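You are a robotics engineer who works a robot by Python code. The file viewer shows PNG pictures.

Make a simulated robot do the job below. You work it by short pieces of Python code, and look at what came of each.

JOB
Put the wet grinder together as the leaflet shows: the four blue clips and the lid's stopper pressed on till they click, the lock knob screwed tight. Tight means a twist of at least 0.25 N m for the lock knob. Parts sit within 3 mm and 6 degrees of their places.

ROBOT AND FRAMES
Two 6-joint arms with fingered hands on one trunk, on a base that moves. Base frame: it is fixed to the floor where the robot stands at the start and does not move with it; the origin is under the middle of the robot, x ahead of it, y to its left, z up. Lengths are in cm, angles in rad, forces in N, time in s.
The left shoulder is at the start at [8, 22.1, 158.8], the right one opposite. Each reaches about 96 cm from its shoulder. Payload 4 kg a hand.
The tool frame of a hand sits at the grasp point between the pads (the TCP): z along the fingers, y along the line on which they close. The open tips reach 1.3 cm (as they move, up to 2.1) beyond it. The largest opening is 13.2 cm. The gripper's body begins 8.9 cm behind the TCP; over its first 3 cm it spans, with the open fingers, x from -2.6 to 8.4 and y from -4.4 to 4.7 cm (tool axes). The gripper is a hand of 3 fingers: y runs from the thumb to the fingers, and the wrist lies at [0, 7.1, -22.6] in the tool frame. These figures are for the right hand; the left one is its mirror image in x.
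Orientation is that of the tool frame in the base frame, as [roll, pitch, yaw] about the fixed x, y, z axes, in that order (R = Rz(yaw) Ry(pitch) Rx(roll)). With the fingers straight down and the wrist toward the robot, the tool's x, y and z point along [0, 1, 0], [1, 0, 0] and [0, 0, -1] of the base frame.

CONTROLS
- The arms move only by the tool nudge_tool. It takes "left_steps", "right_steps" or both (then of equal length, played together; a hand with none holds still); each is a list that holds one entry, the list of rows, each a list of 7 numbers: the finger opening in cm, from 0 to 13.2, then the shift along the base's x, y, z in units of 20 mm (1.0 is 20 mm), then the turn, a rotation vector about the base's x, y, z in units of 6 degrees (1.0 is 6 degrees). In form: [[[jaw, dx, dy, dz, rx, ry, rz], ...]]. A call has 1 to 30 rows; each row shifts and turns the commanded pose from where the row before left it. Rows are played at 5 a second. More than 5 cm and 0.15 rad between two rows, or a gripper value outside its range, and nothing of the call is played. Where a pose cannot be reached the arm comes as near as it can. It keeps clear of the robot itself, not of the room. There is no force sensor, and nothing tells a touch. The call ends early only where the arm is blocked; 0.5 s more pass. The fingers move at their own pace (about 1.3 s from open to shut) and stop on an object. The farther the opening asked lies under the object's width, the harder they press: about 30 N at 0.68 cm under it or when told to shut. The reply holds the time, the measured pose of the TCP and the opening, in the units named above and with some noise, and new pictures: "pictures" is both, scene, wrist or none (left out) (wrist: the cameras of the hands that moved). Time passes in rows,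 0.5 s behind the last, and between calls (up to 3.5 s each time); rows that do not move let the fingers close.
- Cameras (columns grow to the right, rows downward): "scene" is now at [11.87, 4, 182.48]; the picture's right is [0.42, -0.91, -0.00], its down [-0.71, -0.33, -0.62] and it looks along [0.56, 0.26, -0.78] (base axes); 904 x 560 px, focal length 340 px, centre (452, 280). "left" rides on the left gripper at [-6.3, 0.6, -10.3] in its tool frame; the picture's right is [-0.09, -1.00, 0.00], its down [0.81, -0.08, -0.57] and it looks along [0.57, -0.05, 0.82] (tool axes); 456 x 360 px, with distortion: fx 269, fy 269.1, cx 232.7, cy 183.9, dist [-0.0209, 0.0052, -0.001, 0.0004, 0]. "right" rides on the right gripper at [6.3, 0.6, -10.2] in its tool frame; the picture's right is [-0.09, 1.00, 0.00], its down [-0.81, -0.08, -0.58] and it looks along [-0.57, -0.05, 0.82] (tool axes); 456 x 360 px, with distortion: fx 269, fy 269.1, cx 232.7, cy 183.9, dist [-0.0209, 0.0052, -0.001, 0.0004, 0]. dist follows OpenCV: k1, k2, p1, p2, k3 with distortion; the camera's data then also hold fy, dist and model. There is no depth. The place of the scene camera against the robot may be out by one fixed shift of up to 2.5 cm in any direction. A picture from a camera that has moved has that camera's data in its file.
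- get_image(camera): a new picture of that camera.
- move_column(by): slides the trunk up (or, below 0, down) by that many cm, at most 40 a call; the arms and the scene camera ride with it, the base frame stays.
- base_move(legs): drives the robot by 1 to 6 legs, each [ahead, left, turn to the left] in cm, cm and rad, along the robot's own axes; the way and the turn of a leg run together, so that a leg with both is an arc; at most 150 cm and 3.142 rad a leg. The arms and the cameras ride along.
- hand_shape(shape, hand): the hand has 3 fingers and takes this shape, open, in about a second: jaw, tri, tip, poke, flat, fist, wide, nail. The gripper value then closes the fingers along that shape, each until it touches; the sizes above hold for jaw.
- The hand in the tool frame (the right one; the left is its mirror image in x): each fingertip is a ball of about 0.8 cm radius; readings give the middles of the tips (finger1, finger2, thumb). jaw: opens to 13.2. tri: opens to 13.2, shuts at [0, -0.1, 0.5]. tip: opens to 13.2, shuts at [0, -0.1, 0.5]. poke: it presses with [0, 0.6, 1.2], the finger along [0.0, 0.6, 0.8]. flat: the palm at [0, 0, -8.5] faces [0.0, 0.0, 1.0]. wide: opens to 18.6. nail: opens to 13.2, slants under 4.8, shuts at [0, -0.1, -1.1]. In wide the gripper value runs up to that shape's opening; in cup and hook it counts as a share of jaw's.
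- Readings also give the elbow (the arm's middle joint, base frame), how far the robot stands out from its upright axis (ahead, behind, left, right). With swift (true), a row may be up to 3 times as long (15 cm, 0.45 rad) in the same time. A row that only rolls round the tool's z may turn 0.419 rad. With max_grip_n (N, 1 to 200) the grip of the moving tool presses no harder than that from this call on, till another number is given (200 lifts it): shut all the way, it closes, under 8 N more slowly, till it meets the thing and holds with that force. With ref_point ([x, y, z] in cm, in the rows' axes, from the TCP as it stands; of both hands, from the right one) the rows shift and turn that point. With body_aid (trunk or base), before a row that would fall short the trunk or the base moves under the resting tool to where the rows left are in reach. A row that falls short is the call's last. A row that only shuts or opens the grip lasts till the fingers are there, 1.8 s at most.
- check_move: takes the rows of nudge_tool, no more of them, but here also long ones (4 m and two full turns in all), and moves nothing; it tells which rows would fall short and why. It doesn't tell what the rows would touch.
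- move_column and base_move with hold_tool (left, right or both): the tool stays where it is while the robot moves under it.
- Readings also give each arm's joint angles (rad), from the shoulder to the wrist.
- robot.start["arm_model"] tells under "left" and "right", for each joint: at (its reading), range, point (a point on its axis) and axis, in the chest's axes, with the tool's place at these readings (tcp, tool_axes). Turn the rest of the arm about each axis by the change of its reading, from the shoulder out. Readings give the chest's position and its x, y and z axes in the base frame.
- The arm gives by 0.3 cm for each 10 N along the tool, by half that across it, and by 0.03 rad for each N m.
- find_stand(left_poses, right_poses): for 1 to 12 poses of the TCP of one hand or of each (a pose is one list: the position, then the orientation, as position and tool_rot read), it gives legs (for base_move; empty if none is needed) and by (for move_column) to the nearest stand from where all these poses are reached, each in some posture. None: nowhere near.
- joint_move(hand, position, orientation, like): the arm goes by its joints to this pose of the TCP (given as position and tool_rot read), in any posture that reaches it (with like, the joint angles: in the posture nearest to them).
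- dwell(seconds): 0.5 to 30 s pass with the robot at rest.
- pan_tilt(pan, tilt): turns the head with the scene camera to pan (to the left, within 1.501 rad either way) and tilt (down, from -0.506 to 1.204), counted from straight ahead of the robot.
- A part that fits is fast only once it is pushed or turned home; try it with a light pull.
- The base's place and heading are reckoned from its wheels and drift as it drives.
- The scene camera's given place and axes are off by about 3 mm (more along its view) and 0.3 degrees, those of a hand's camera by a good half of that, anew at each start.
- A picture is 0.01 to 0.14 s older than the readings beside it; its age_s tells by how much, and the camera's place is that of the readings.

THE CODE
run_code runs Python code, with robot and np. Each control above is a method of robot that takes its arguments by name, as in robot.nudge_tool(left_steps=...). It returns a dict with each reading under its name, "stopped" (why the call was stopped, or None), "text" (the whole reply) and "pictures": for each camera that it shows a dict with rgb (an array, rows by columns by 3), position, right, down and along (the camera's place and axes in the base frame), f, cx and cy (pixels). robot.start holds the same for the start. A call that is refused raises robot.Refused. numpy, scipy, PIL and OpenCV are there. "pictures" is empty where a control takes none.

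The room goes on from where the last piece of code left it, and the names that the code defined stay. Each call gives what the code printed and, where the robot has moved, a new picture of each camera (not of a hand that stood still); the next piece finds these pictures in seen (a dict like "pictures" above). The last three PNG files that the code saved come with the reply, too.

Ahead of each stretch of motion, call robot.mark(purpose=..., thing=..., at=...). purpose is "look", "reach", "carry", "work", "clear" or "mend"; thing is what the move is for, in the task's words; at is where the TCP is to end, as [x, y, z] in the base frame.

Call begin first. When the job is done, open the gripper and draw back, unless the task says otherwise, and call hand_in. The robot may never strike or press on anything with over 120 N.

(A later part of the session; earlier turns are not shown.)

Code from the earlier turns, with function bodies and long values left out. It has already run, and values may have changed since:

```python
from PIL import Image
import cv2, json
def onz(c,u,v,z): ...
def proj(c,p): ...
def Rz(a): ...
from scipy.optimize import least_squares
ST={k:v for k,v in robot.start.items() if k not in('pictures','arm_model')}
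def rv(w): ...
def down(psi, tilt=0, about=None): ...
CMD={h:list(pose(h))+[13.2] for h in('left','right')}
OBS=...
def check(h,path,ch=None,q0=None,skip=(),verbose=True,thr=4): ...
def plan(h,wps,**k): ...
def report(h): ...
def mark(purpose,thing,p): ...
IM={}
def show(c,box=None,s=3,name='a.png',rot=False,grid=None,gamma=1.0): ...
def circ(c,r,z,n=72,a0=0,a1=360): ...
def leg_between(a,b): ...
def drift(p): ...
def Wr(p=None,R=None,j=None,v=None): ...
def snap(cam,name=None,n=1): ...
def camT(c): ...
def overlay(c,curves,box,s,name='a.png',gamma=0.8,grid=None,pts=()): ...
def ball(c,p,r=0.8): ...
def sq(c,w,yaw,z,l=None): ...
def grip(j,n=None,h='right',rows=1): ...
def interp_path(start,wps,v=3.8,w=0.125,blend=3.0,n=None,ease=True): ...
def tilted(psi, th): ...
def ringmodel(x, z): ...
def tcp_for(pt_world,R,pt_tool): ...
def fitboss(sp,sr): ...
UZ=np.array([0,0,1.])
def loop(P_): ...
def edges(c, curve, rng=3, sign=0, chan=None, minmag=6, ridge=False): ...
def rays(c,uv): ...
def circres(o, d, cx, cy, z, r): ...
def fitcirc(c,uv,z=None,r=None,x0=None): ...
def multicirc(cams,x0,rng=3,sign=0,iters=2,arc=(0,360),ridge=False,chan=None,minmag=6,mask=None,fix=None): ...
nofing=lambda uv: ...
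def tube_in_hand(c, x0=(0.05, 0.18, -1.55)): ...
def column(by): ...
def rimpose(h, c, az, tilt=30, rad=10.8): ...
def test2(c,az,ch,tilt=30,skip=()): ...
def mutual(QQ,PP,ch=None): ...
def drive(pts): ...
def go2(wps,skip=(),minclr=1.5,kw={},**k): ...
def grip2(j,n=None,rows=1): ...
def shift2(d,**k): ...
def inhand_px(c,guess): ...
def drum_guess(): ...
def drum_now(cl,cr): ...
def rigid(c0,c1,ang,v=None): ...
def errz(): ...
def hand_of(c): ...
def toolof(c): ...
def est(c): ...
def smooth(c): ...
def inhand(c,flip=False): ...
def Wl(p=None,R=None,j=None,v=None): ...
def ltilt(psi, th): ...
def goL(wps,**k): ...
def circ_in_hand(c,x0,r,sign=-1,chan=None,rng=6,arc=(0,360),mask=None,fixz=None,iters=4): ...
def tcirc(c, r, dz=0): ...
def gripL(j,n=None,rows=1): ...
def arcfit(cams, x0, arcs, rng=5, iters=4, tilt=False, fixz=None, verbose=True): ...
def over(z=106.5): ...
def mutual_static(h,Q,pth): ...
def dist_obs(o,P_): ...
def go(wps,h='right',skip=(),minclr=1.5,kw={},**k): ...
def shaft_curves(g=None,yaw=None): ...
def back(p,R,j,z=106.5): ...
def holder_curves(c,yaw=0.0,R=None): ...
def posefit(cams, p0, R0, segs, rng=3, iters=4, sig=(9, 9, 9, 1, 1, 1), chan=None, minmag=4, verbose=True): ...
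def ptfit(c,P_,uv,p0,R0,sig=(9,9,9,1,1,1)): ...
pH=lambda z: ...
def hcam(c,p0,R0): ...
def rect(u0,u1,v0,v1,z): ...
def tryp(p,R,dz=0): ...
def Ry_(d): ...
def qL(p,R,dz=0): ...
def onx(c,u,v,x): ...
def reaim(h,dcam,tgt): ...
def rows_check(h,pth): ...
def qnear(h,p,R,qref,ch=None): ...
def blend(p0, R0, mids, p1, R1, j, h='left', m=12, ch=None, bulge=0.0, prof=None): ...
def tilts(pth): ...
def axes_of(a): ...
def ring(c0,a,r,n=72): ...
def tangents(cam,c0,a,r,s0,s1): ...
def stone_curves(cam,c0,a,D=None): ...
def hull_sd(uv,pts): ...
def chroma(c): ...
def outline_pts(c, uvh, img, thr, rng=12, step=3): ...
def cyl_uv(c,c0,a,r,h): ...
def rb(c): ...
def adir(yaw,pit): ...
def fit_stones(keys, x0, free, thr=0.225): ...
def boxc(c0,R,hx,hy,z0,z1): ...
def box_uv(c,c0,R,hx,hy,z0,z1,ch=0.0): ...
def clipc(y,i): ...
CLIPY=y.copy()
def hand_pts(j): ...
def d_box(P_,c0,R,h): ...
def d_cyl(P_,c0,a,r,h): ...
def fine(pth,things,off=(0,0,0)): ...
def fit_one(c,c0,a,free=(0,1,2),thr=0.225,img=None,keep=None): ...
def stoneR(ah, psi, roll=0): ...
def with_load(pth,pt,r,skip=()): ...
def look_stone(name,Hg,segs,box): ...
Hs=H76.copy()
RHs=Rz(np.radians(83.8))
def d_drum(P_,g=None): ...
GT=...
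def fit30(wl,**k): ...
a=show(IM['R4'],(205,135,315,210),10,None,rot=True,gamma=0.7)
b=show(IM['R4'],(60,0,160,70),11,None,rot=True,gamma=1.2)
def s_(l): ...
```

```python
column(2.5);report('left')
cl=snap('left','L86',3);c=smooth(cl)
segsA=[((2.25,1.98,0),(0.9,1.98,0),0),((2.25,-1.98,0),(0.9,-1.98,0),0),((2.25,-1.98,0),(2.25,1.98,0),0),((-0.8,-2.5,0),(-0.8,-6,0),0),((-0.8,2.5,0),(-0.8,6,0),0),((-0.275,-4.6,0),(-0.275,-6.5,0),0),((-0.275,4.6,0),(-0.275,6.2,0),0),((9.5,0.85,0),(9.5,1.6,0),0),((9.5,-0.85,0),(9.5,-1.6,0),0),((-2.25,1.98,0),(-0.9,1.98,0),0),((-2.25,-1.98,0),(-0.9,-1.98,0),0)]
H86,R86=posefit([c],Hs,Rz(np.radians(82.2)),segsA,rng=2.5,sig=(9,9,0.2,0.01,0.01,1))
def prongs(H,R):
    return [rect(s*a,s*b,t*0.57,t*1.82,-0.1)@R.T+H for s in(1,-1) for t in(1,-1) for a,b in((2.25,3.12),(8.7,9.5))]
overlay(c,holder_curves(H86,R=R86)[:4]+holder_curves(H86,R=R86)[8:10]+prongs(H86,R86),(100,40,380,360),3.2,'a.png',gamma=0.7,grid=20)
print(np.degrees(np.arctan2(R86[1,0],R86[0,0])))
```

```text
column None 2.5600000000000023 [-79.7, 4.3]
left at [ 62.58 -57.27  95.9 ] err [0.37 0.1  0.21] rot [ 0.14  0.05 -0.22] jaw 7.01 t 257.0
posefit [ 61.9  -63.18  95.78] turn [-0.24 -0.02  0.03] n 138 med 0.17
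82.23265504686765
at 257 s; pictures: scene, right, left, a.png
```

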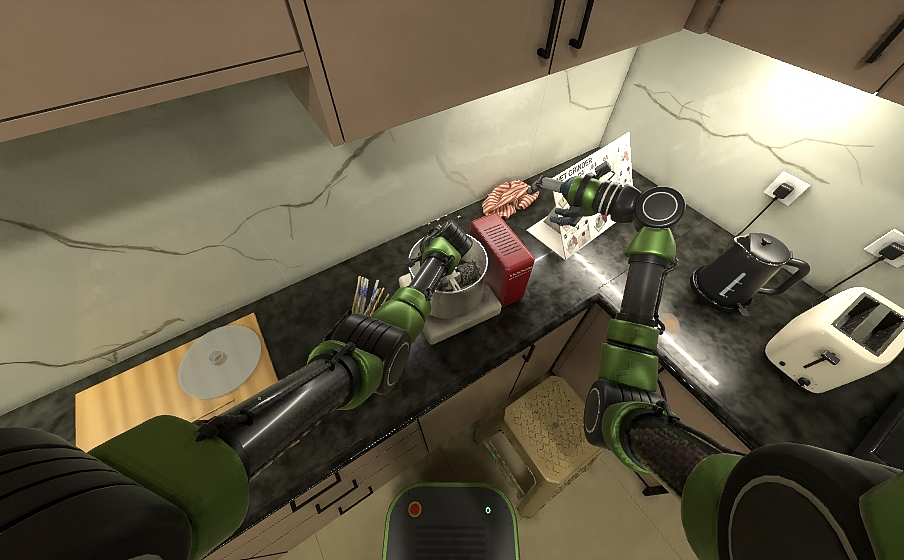

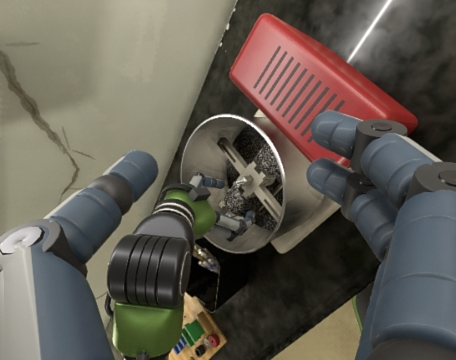

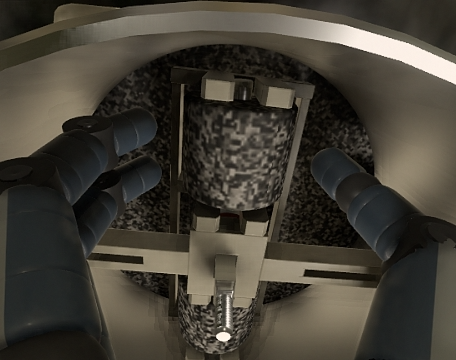

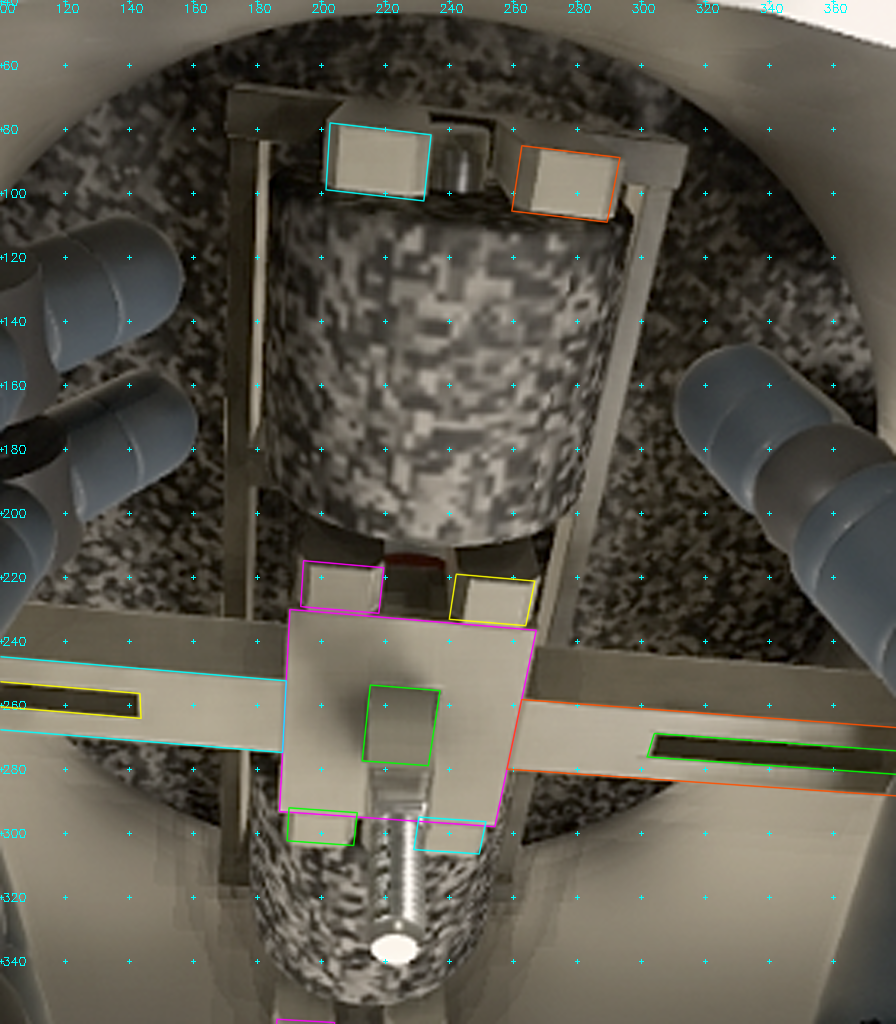

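```python
Hs=H86.copy();HYAW=82.2;RHs=Rz(np.radians(HYAW))
def azv(a): return np.array([np.cos(np.radians(a)),np.sin(np.radians(a)),0])
def clipR(az,var,lean=0,off=14.5):
    # az: from thumb to finger along the clip; var +1: the finger at x=+1.2 pinches; lean>0 lowers the free finger
    return rv(azv(az)*np.radians(-lean*var))@down(az-var*off)
for var in(1,-1):
    R=clipR(0,var,10);print(var,R@[var*1.2,4.64,0],R@[-var*1.2,4.64,0])
def clip_things(skip=None,dx=-0.2):
    th={'rail':lambda P_:d_box(P_,np.array([57.4+dx,10.6,82.5]),np.eye(3),[1.32,8,1.0]),'wip':lambda P_:dist_obs(OBS['wipers'],P_),'bush':lambda P_:d_cyl(P_,np.array([50.8,4.3,83.2]),UZ,1.55,1.6)}
    for i in CLEFT: th['clip%d'%i]=lambda P_,i=i:d_box(P_,clipc(CLIPY,i)+[dx,0,-0.65],np.eye(3),[1.68,0.51,0.65])
    return th
CLEFT=[0,1,2,3]
ctop=clipc(CLIPY,0)+[-0.22,0,0]
Rc=clipR(-0.3,1,-3);pc=tcp_for(ctop-[0,0,0.47],Rc,(0.6,0,0.46));print(pc,tryp(pc-[0.25,0,0.1],Rc))
fine([(pc,Rc,4.4)],clip_things());fine([(pc,Rc,2.4)],clip_things())
hov=pc+[-0.25,0,3.0]-[0.25,0,0.1];Rh=Ry_(-10)@Rc;print(tryp(hov,Rh))
c0=CMD['left'][0].copy();top=c0+[0,-1.0,10]
wl=[Wl(top,None,None,3.0)]+blend(top,CMD['left'][1],[(62,-48,108),(62,-21,108),(58.5,-2,98)],hov+[0,-0.3,3],Ry_(-16)@Rc,4.4,bulge=-0.2,prof=lambda t:t**1.2)+[Wl(hov,Rh,4.4,1.5)]
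pth=plan('left',wl,n=30);Q,e,w=check('left',pth);print(tilts(pth),mutual_static('left',Q,pth));fine(pth[:8],GT);print(fit30(wl));fine(pth[-10:],clip_things())
rows_check('left',pth[::2]+[pth[-1]])
```

```text
1 [ 4.79  0.   -0.  ] [ 4.19 -2.29  0.4 ]
-1 [ 4.79 -0.   -0.  ] [4.19 2.29 0.4 ]
[57.04  4.32 84.74] [([0.87, 0.23, 1.11, -0.4, -1.93, -0.55], 0.08, 4)]
{'rail': (0.48, 'f-', 0), 'wip': (2.72, 'f-', 0), 'bush': (0.43, 'th', 0), 'clip0': (0.53, 'f+', 0), 'clip1': (2.58, 'th', 0), 'clip2': (6.21, 'th', 0)}
{'rail': (-0.13, 'f-', 0), 'wip': (2.57, 'f-', 0), 'bush': (0.7, 'th', 0), 'clip0': (-0.43, 'f+', 0), 'clip1': (2.41, 'f+', 0), 'clip2': (6.19, 'f+', 0)}
[([0.9, 0.08, 1.42, -0.37, -1.91, -0.58], 0.1, 4)]
left rows 30 ikerr 0.00@17 margins [0.96 1.05 0.47 2.19 0.09 0.71] maxdq 0.19 qend [ 0.9   0.08  1.42 -0.37 -1.91 -0.58] {'shaft': (3.6, 'palm', 0), 'gdrum': (1.2, 'fing', 0), 'cup': (3.7, 'tip', 13), 'clips': (1.5, 'tip', 29), 'wipers': (3.5, 'tip', 26)}
[ 9.  9.  5. 12. 19. 24. 25. 24. 21. 13.] (np.float64(10.0), 'wrist', 'tip', 2)
{'drum': (0.93, 'f-', 0), 'shaft': (4.67, 'f+', 1), 'hub': (2.74, 'f+', 0), 'rails': (3.48, 'f+', 0), 'forks': (2.42, 'f+', 0)}
free rows 34 in 30: step 3.3403825280915536 0.13893882694517323
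True
{'wip': (2.46, 'f-', 7), 'bush': (1.61, 'th', 9), 'clip0': (1.8, 'th', 9), 'rail': (3.03, 'th', 9), 'clip1': (3.24, 'th', 9), 'clip2': (6.55, 'th', 9)}
every row is in reach
left fingertips at the last pose, as now bent (base frame): [[37.3, 48.0, 87.8], [35.8, 49.8, 88.1], [29.5, 44.0, 86.8]]
at 257 s; pictures: scene
```

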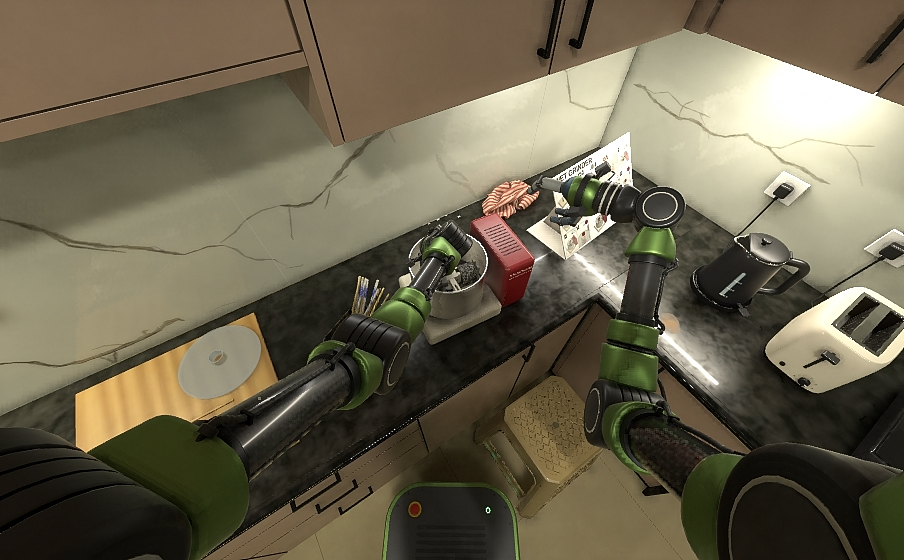

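```python
def clipR(az,var,lean=0,off=14.5): return rv(azv(az)*np.radians(lean*var))@down(az-var*off)
o=[]
for k,box in(('L53',(260,180,400,320)),('L60',(110,220,250,360)),('L58',(110,220,250,360))):
    c=smooth(IM[k]);o.append(overlay(c,[circ((50.8,4.3),1.55,84.6),circ((50.8,4.3),1.55,82.5)],box,3.6,None,grid=20))
Image.fromarray(np.hstack(o)).save('a.png')
```

```text
at 257 s; pictures: a.png
```

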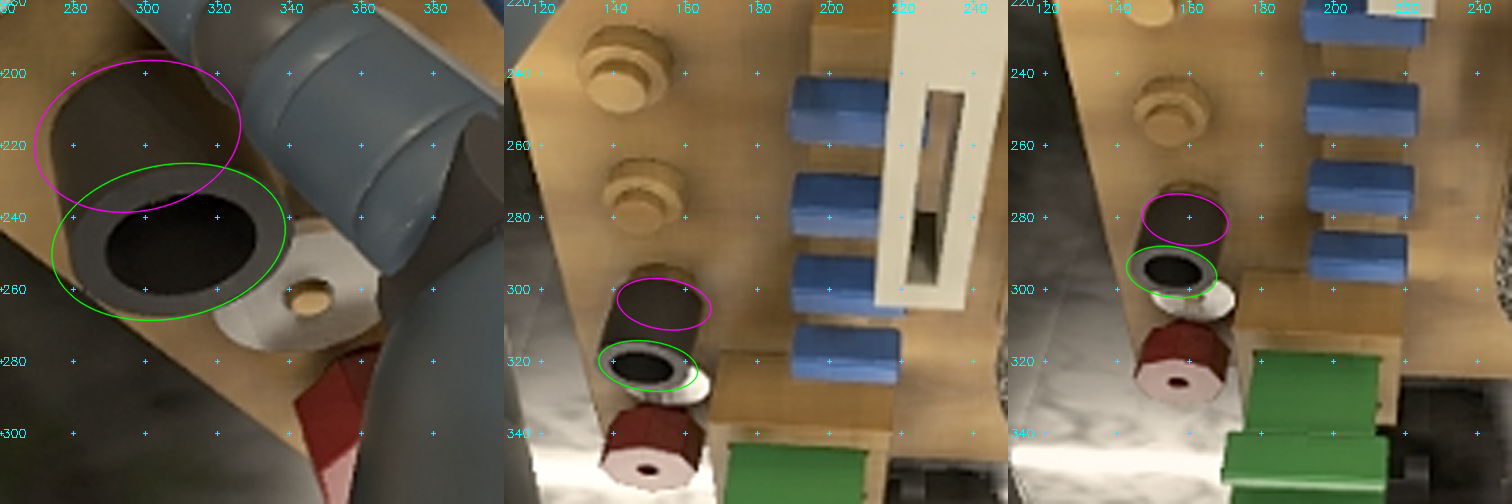

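```python
Rc=clipR(-0.3,1,-3);pc=tcp_for(ctop-[0,0,0.47],Rc,(0.6,0,0.46));print(pc,tryp(pc-[0.25,0,0.1],Rc))
fine([(pc,Rc,4.3)],clip_things());fine([(pc,Rc,2.4)],clip_things())
hov=pc+[-0.2,0,2.6]-[0.25,0,0.1];Rh=Ry_(-9)@Rc;print(tryp(hov,Rh))
wl=[Wl(top,None,None,3.0)]+blend(top,CMD['left'][1],[(62,-48,108),(62,-21,108),(58.5,-2,98)],hov+[0,-0.3,3],Ry_(-16)@Rc,4.3,bulge=-0.2,prof=lambda t:t**1.2)+[Wl(hov,Rh,4.3,1.5)]
assert fit30(wl)
mark('reach','blue clip',pc)
r=goL(wl,n=30,minclr=0.8)
cl=snap('left','L87',3);c=smooth(cl);cr=snap('right','R87',3)
overlay(c,sum([boxc(clipc(CLIPY,i)+[-0.22,0,0],Rz(CLIPY[4]),1.68,0.51,-1.3,0) for i in range(4)],[]),None,2.4,'a.png',gamma=0.8,grid=40)
show(cr,(130,90,330,280),5,'b.png',gamma=0.9)
```

```text
[57.04  4.37 84.8 ] [([0.93, 0.25, 1.09, -0.35, -1.93, -0.63], 0.08, 4)]
{'rail': (0.6, 'f-', 0), 'wip': (2.73, 'f-', 0), 'bush': (0.47, 'th', 0), 'clip0': (0.49, 'f+', 0), 'clip1': (2.57, 'th', 0), 'clip2': (6.17, 'th', 0)}
{'rail': (0.1, 'f-', 0), 'wip': (2.74, 'f-', 0), 'bush': (0.72, 'th', 0), 'clip0': (-0.43, 'f+', 0), 'clip1': (2.41, 'f+', 0), 'clip2': (6.08, 'th', 0)}
[([0.95, 0.11, 1.37, -0.31, -1.92, -0.67], 0.09, 4)]
free rows 33 in 30: step 3.3990491160925123 0.13834600417213033
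left rows 30 ikerr 0.00@16 margins [0.91 1.07 0.48 2.19 0.09 0.71] maxdq 0.20 qend [ 0.95  0.11  1.37 -0.31 -1.92 -0.67] {'shaft': (3.6, 'palm', 0), 'gdrum': (1.2, 'fing', 0), 'cup': (3.6, 'tip', 13), 'wipers': (3.4, 'tip', 26), 'clips': (1.2, 'tip', 29)}
left at [56.93  4.56 87.53] err [0.34 0.19 0.23] rot [-0.06 -0.02 -0.05] jaw 4.19 t 264.1
at 264 s; pictures: scene, left, a.png, b.png
```

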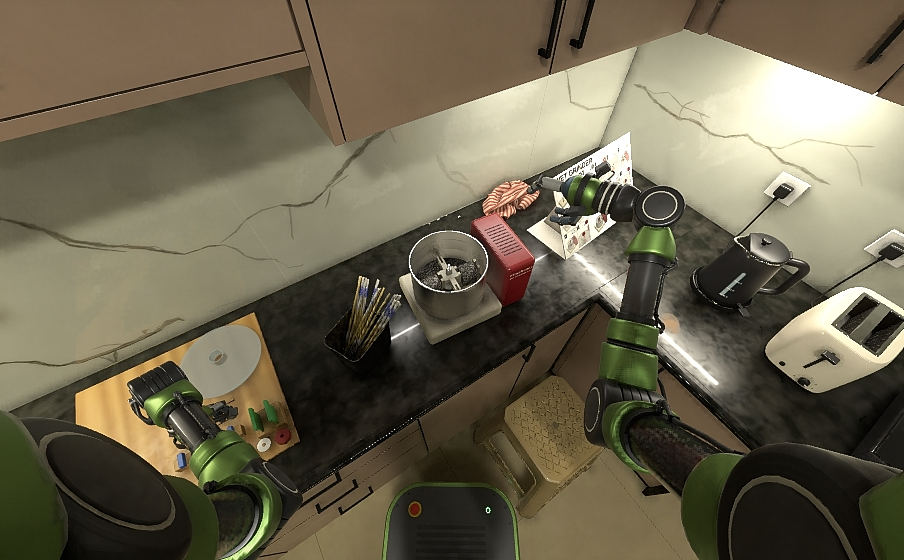

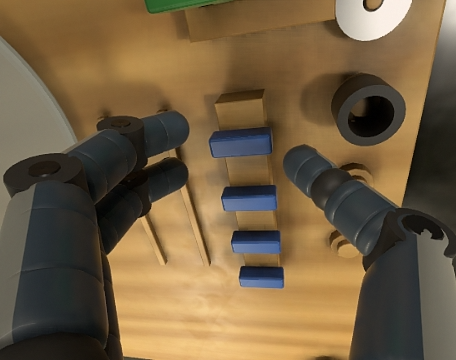

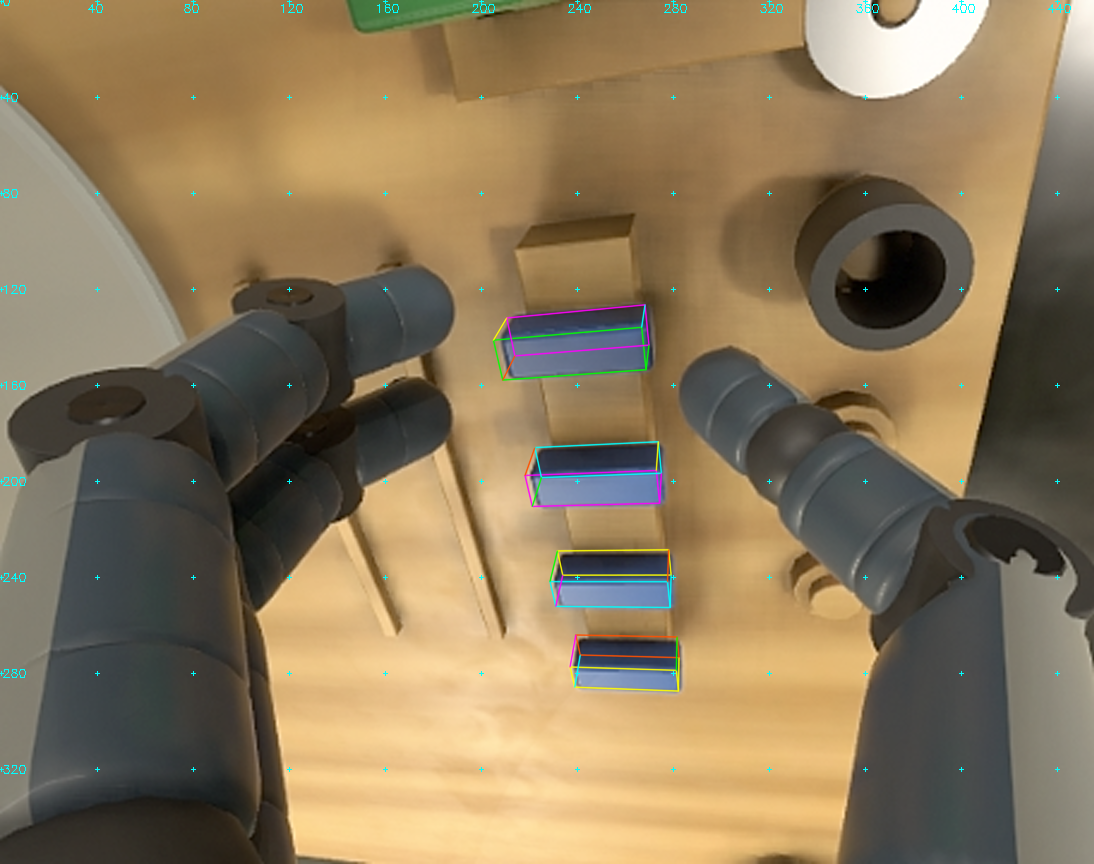

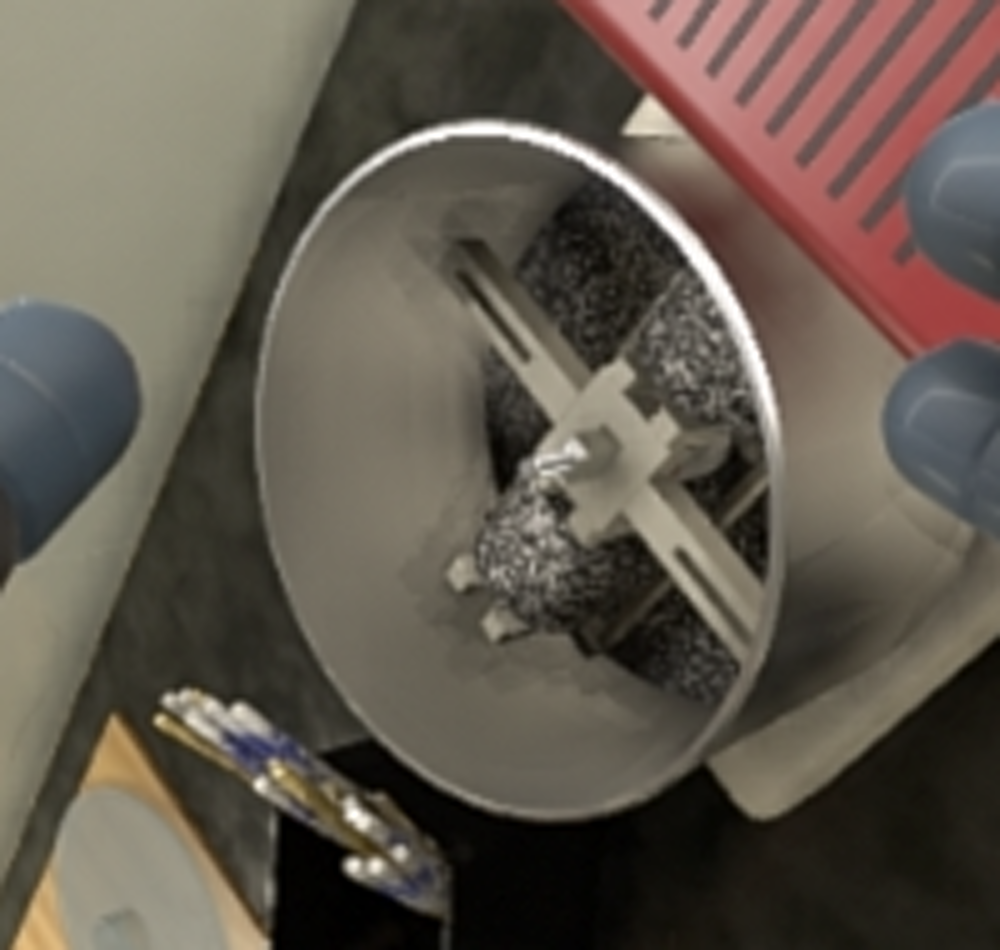

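```python
def bluei(c):
    im=cv2.GaussianBlur(c['rgb'].astype(np.float32),(0,0),0.6);return (im[...,0]-im[...,2])/(im[...,0]+im[...,2]+20)+0.5
def fit_clip(c,c0,R0,free=(0,1,5),thr=0.47,rngs=(6,3,2.5),keep=None,sig=None,img=None):
    x=np.zeros(6);free=list(free);img=bluei(c) if img is None else img
    uvf=lambda z:box_uv(c,c0+z[:3],rv(z[3:])@R0,1.68,0.51,-1.3,0,0.07)
    for rng in rngs:
        pts=outline_pts(c,uvf(x),img,thr,rng,1.5)
        if keep: pts=pts[keep(pts)]
        def f(v):
            z=x.copy();z[free]=v;return np.r_[hull_sd(uvf(z),pts),(z/np.array(sig)*3 if sig is not None else [])]
        s=least_squares(f,x[free],loss='soft_l1',f_scale=0.4);x[free]=s.x
    print('clip',c0+x[:3],np.degrees(x[3:]),len(pts),round(float(np.median(np.abs(s.fun))),2));return c0+x[:3],rv(x[3:])@R0
k0,K0=fit_clip(c,ctop,Rz(CLIPY[4]))
ci=inhand(cl);tips=np.array(ST['left_fingertips']);print(tips)
overlay(ci,[ball(ci,t,0.8) for t in tips],(130,90,330,210),6,'a.png',gamma=0.7,grid=10)
```

```text
clip [57.06  4.95 84.78] [ 0.    0.   -0.96] 101 0.12
[[-1.17  2.98  0.52]
 [ 1.18  2.89  0.47]
 [ 0.   -3.1   0.44]]
at 264 s; pictures: a.png
```

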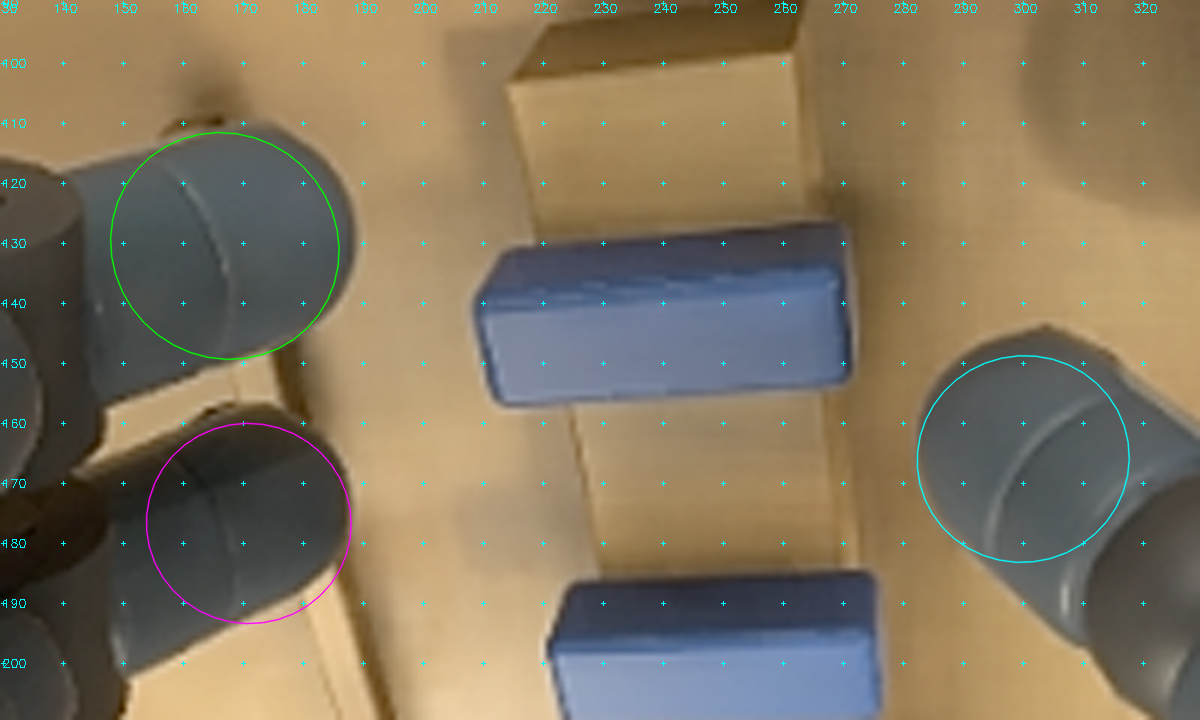

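```python
pe,Re=est(cl);err=pe-CMD['left'][0];print(err)
Rc=clipR(-1.1,1,-3);PIN=np.array([0.53,0.0,0.46])
pc=tcp_for(k0-[0,0,0.47],Rc,PIN)-err
r=goL([Wl(pc+[-0.03,0,1.0],Ry_(-2.5)@Rc,None,0.8),Wl(pc,Rc,None,0.5)],skip=('clips',),minclr=0.8)
cl=snap('left','L88',3);c=smooth(cl);p,R=est(cl)
k1,K1=fit_clip(c,k0,K0,(0,1,2,5));print(R.T@(k1-[0,0,0.47]-p),R.T@K1[:,0])
overlay(c,boxc(k1,K1,1.68,0.51,-1.3,0),(130,90,330,230),6,'a.png',gamma=0.7,grid=10)
```

```text
[0.25 0.16 0.25]
left rows 7 ikerr 0.00@6 margins [0.92 1.27 1.06 2.51 0.07 2.34] maxdq 0.07 qend [ 0.92  0.24  1.09 -0.35 -1.92 -0.64] {'wipers': (3.1, 'fing', 5), 'counter': (2.3, 'tip', 6)}
left at [57.08  4.33 84.57] err [0.42 0.03 0.02] rot [ 0.09 -0.23 -0.02] jaw 4.19 t 265.8
clip [57.04  4.95 84.71] [ 0.    0.   -0.22] 129 0.25
[ 0.68 -0.13  0.29] [0.25 0.97 0.  ]
at 266 s; pictures: scene, left, a.png
```

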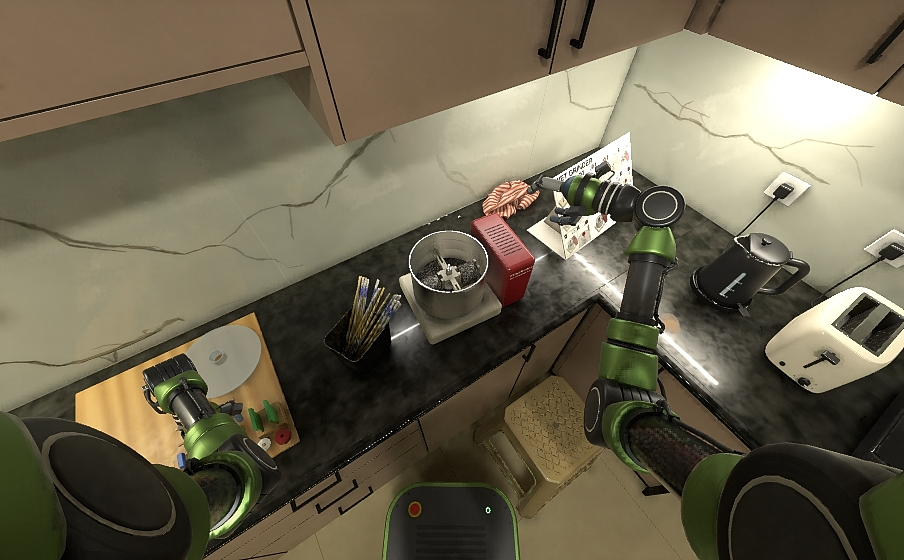

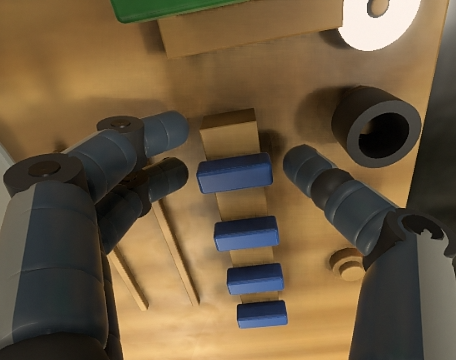

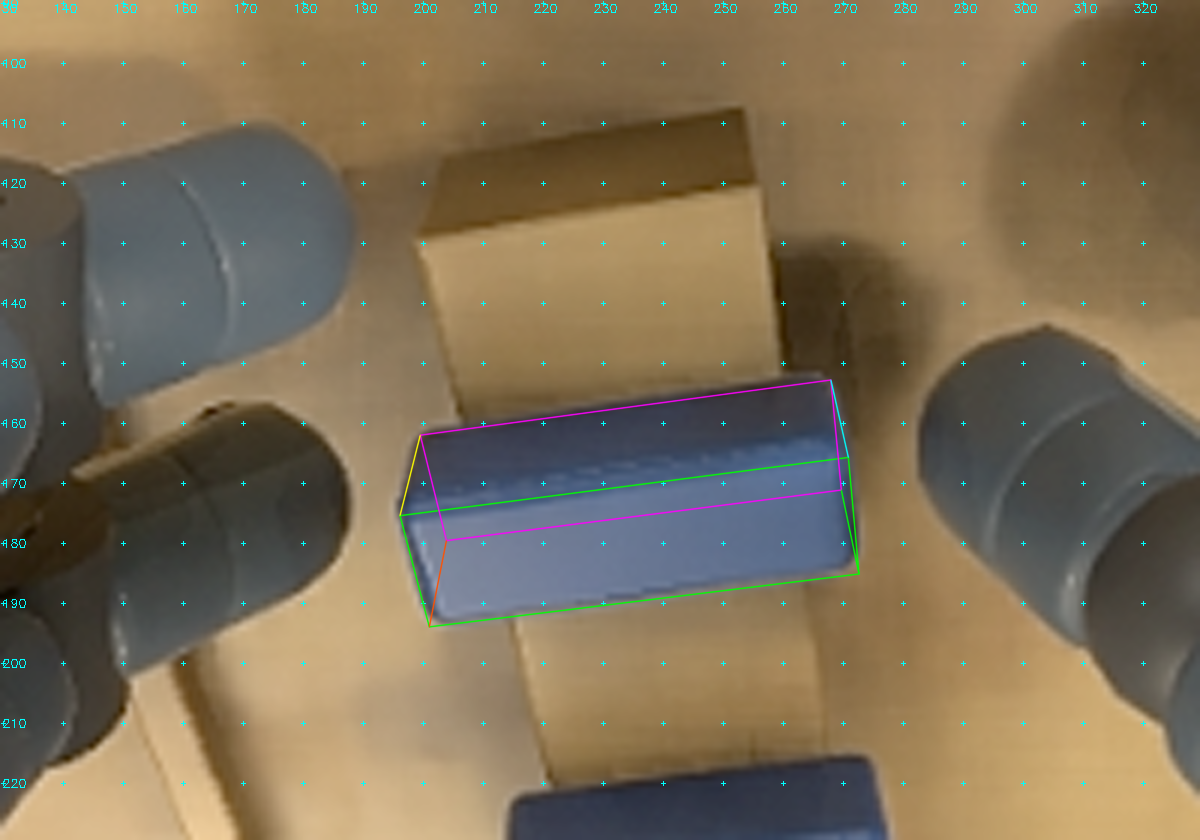

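```python
d=R@(R.T@(k1-[0,0,0.47]-p)-PIN);print(d)
r=goL([Wl(CMD['left'][0]+d,None,None,0.3)],skip=('clips',),minclr=0.8,ease=False)
gripL(2.3,18)
cl=snap('left','L89',3);c=smooth(cl);p,R=est(cl)
k2,K2=fit_clip(c,k1,K1,(0,1,5));print(R.T@(k2-[0,0,0.47]-p),R.T@K2[:,0])
overlay(c,boxc(k2,K2,1.68,0.51,-1.3,0),(130,90,330,230),6,'a.png',gamma=0.7,grid=10)
```

```text
[-0.08  0.19  0.16]
left rows 1 ikerr 0.00@0 margins [0.94 1.39 1.07 2.5  0.08 2.35] maxdq 0.00 qend [ 0.93  0.24  1.1  -0.36 -1.93 -0.65] {'counter': (2.5, 'tip', 0), 'wipers': (3.3, 'fing', 0)}
left at [56.94  4.59 84.93] err [0.36 0.1  0.21] rot [-0.05 -0.31 -0.08] jaw 4.19 t 266.3
grip 2.81 [[-1.21, 2.04, 0.52], [1.12, 2.41, 0.51], [0.01, -2.01, 0.24]] None t 267.5
clip [57.18  5.08 84.71] [ 0.    0.   -1.92] 59 0.24
[0.57 0.17 0.6 ] [0.21 0.98 0.01]
at 268 s; pictures: scene, left, a.png
```

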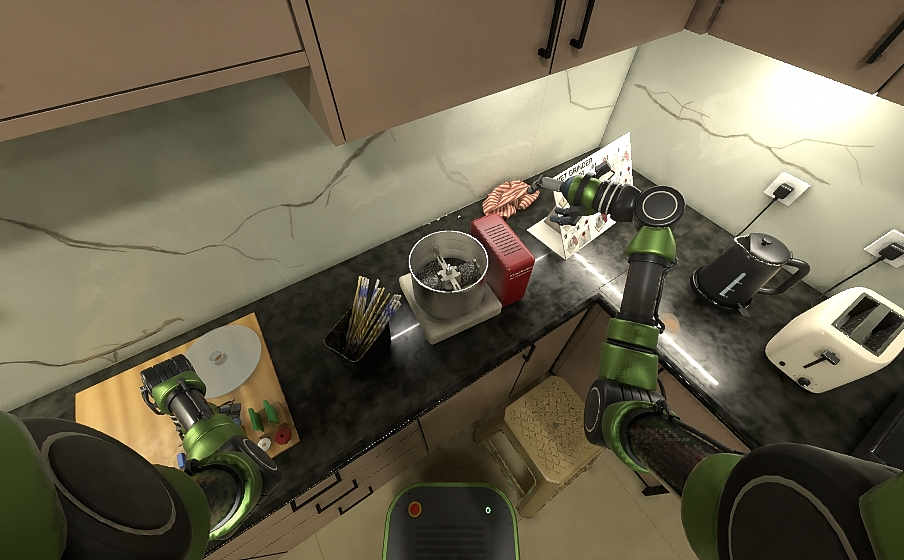

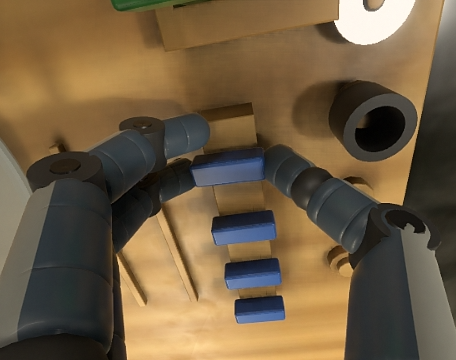

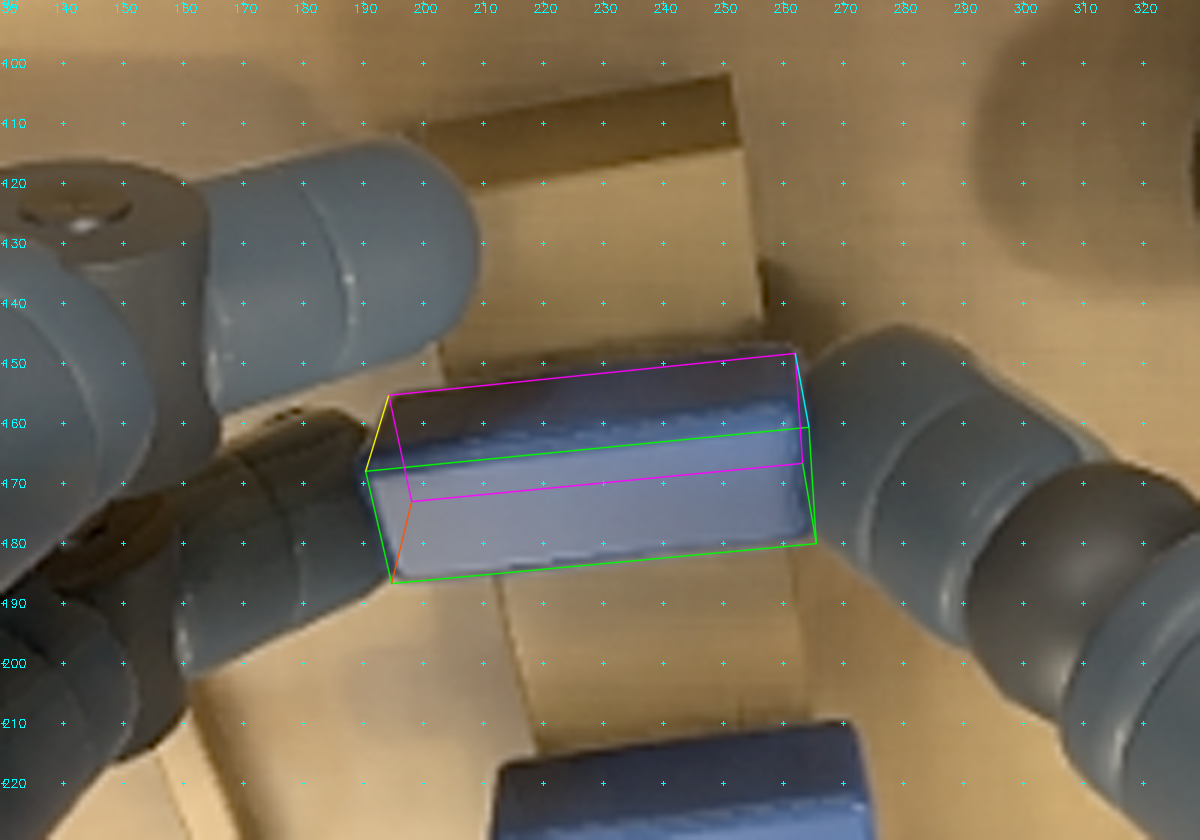

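```python
c0,R0=CMD['left'][0],CMD['left'][1];pp=c0+R0@PIN
Rc=clipR(-1.1,1,-6)
gripL(3.5,18)
r=goL([Wl(tcp_for(pp+[0.08,0,-0.3],Rc,PIN),Rc,None,0.3)],skip=('clips',),minclr=0.8,ease=False)
gripL(2.3,18)
cl=snap('left','L90',3);c=smooth(cl);p,R=est(cl)
k2,K2=fit_clip(c,k1+[0,0,0.04],K1,(0,1,5));print(R.T@(k2-p),R.T@K2[:,0])
overlay(c,boxc(k2,K2,1.68,0.51,-1.3,0),(130,90,330,230),6,'a.png',gamma=0.7,grid=10)
print([np.round(p+R@t,2) for t in np.array(ST['left_fingertips'])])
```

```text
grip 3.31 [[-1.21, 2.33, 0.51], [1.16, 2.7, 0.64], [0.02, -2.34, 0.23]] None t 268.4
left rows 1 ikerr 0.00@0 margins [0.92 1.41 1.03 2.53 0.09 2.32] maxdq 0.00 qend [ 0.95  0.26  1.06 -0.33 -1.92 -0.68] {'counter': (2.2, 'tip', 0), 'wipers': (3.5, 'fing', 0)}
left at [57.04  4.72 84.54] err [0.39 0.2  0.1 ] rot [ 0.15 -0.18 -0.02] jaw 3.25 t 269.0
grip 2.77 [[-1.23, 1.89, 0.41], [1.16, 2.3, 0.49], [0.02, -2.13, 0.25]] None t 270.3
clip [57.15  5.02 84.75] [ 0.    0.   -0.66] 59 0.19
[ 0.45  0.04 -0.11] [0.23 0.97 0.01]
[array([58.48,  2.86, 84.45]), array([59.52,  5.04, 84.15]), array([54.95,  5.14, 84.37])]
at 270 s; pictures: scene, a.png
```

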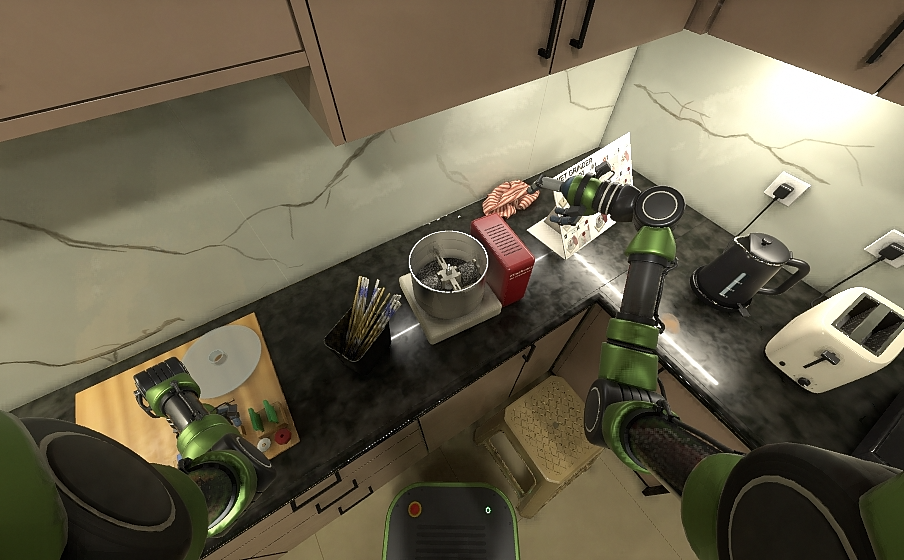

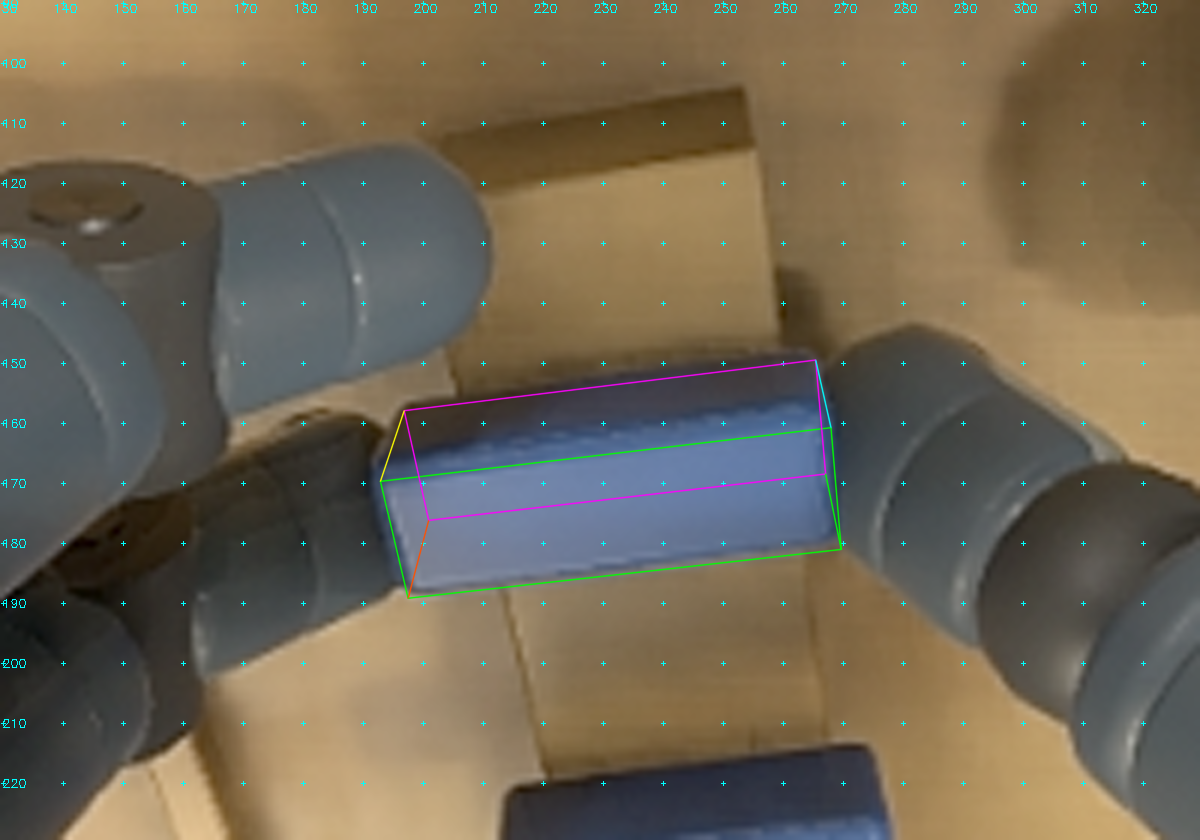

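```python
tLi=Hs+RHs@[2.72,0,0]
mark('carry','blue clip',tLi+[0,0.6,1.2])
c0=CMD['left'][0].copy();pp=c0+Rc@PIN
def at(pp,R): return tcp_for(pp,R,PIN),R
wl=[Wl(*at(pp+[0,0,1.2],Ry_(-1)@Rc),None,0.6),Wl(*at(pp+[-0.05,0,2.3],Ry_(-4)@Rc),None,0.8),Wl(*at(pp+[-0.1,0,4.5],Ry_(-12)@Rc),None,1.2)]
r=goL(wl,skip=('clips',),minclr=0.8)
cl=snap('left','L91',3);ci=inhand(cl)
kh=R.T@(k2-p);Kh=R.T@K2
overlay(ci,boxc(kh,Kh,1.68,0.51,-1.3,0),(150,90,310,210),7,'a.png',gamma=0.7,grid=10);print(ST['left_fingertips'])
```

```text
left rows 8 ikerr 0.00@0 margins [0.87 1.23 1.04 2.53 0.05 2.26] maxdq 0.09 qend [ 1.    0.08  1.46 -0.28 -1.92 -0.74] {'counter': (2.3, 'tip', 0), 'wipers': (3.5, 'fing', 1)}
left at [56.7   4.56 89.03] err [0.24 0.04 0.13] rot [ 0.05 -0.05 -0.17] jaw 2.33 t 272.5
[[-1.16, 1.28, 0.32], [1.21, 2.3, 0.63], [0.04, -2.05, 0.43]]
at 273 s; pictures: scene, left, a.png
```

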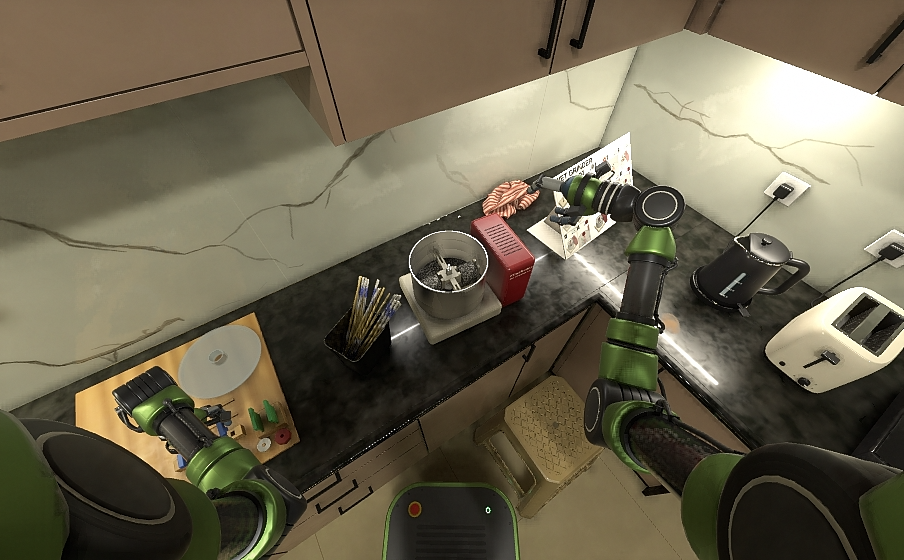

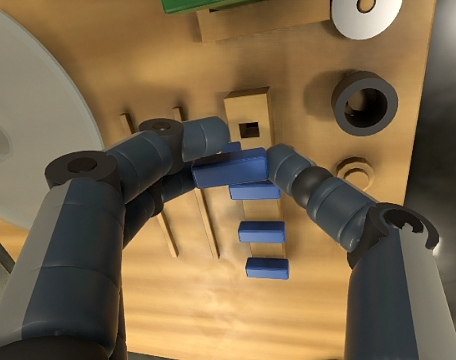

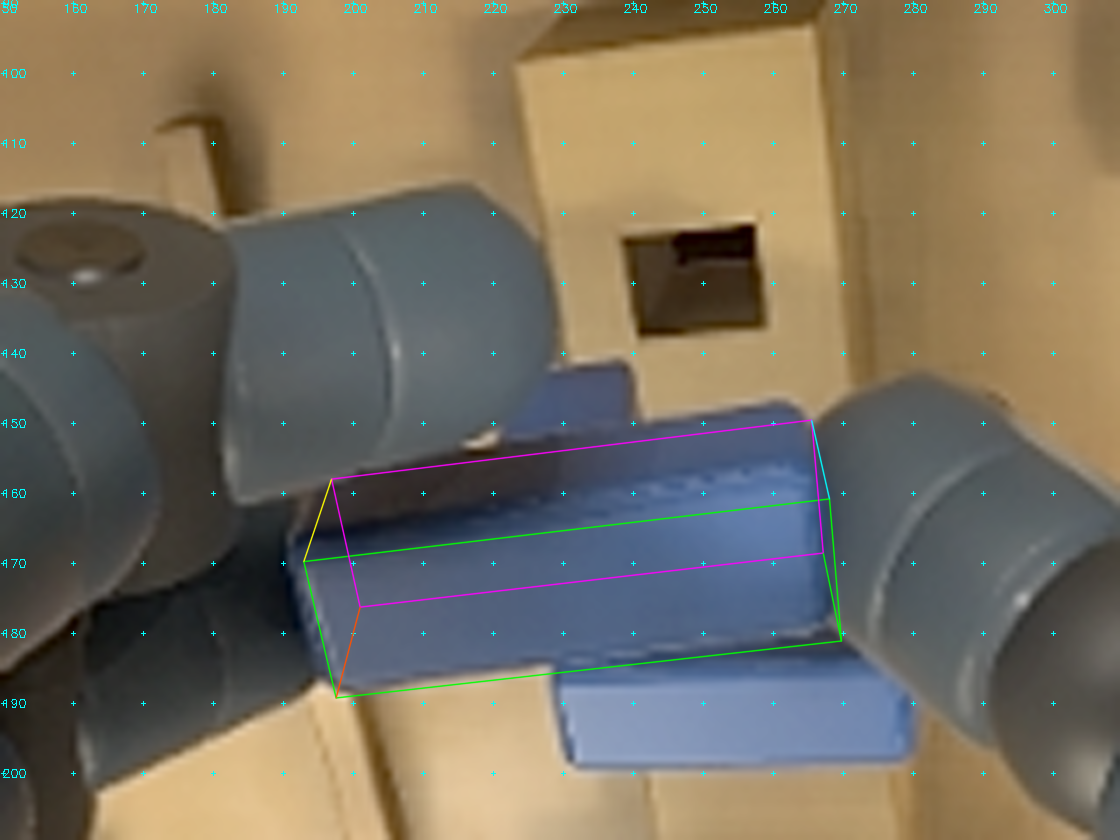

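```python
cl2=snap('left','L92',3);ci=inhand(cl2);print(ST['left_fingertips'],ST['clock'])
c=smooth(cl2)
hs=[onz(c,u,v,83.45) for u,v in((238.7,123.3),(257,121.5),(259,136),(241,137.8))];print(hs)
show(ci,(180,125,280,200),11,'b.png',gamma=0.7,grid=10)
keep=lambda P_:(P_[:,1]<160)&(P_[:,0]>241)&(P_[:,0]<263)|((P_[:,1]>180)&(P_[:,0]>198)&(P_[:,0]<226))
P_=[(1.68,0.51,0),(1.68,-0.51,0),(-1.68,-0.51,0),(-1.68,0.51,0),(-1.68,-0.51,-1.3),(1.68,-0.51,-1.3)]
print(proj(ci,np.array(P_)@Kh.T+kh))
```

```text
[[-1.16, 1.28, 0.32], [1.21, 2.3, 0.63], [0.04, -2.05, 0.43]] 272.5
[array([57.55,  4.32, 83.45]), array([56.39,  4.33, 83.45]), array([56.4 ,  5.28, 83.45]), array([57.57,  5.28, 83.45])]
[[197.52 189.2 ]
 [192.9  169.73]
 [268.   160.78]
 [269.7  181.07]
 [265.44 149.51]
 [196.86 157.95]]
at 273 s; pictures: b.png
```

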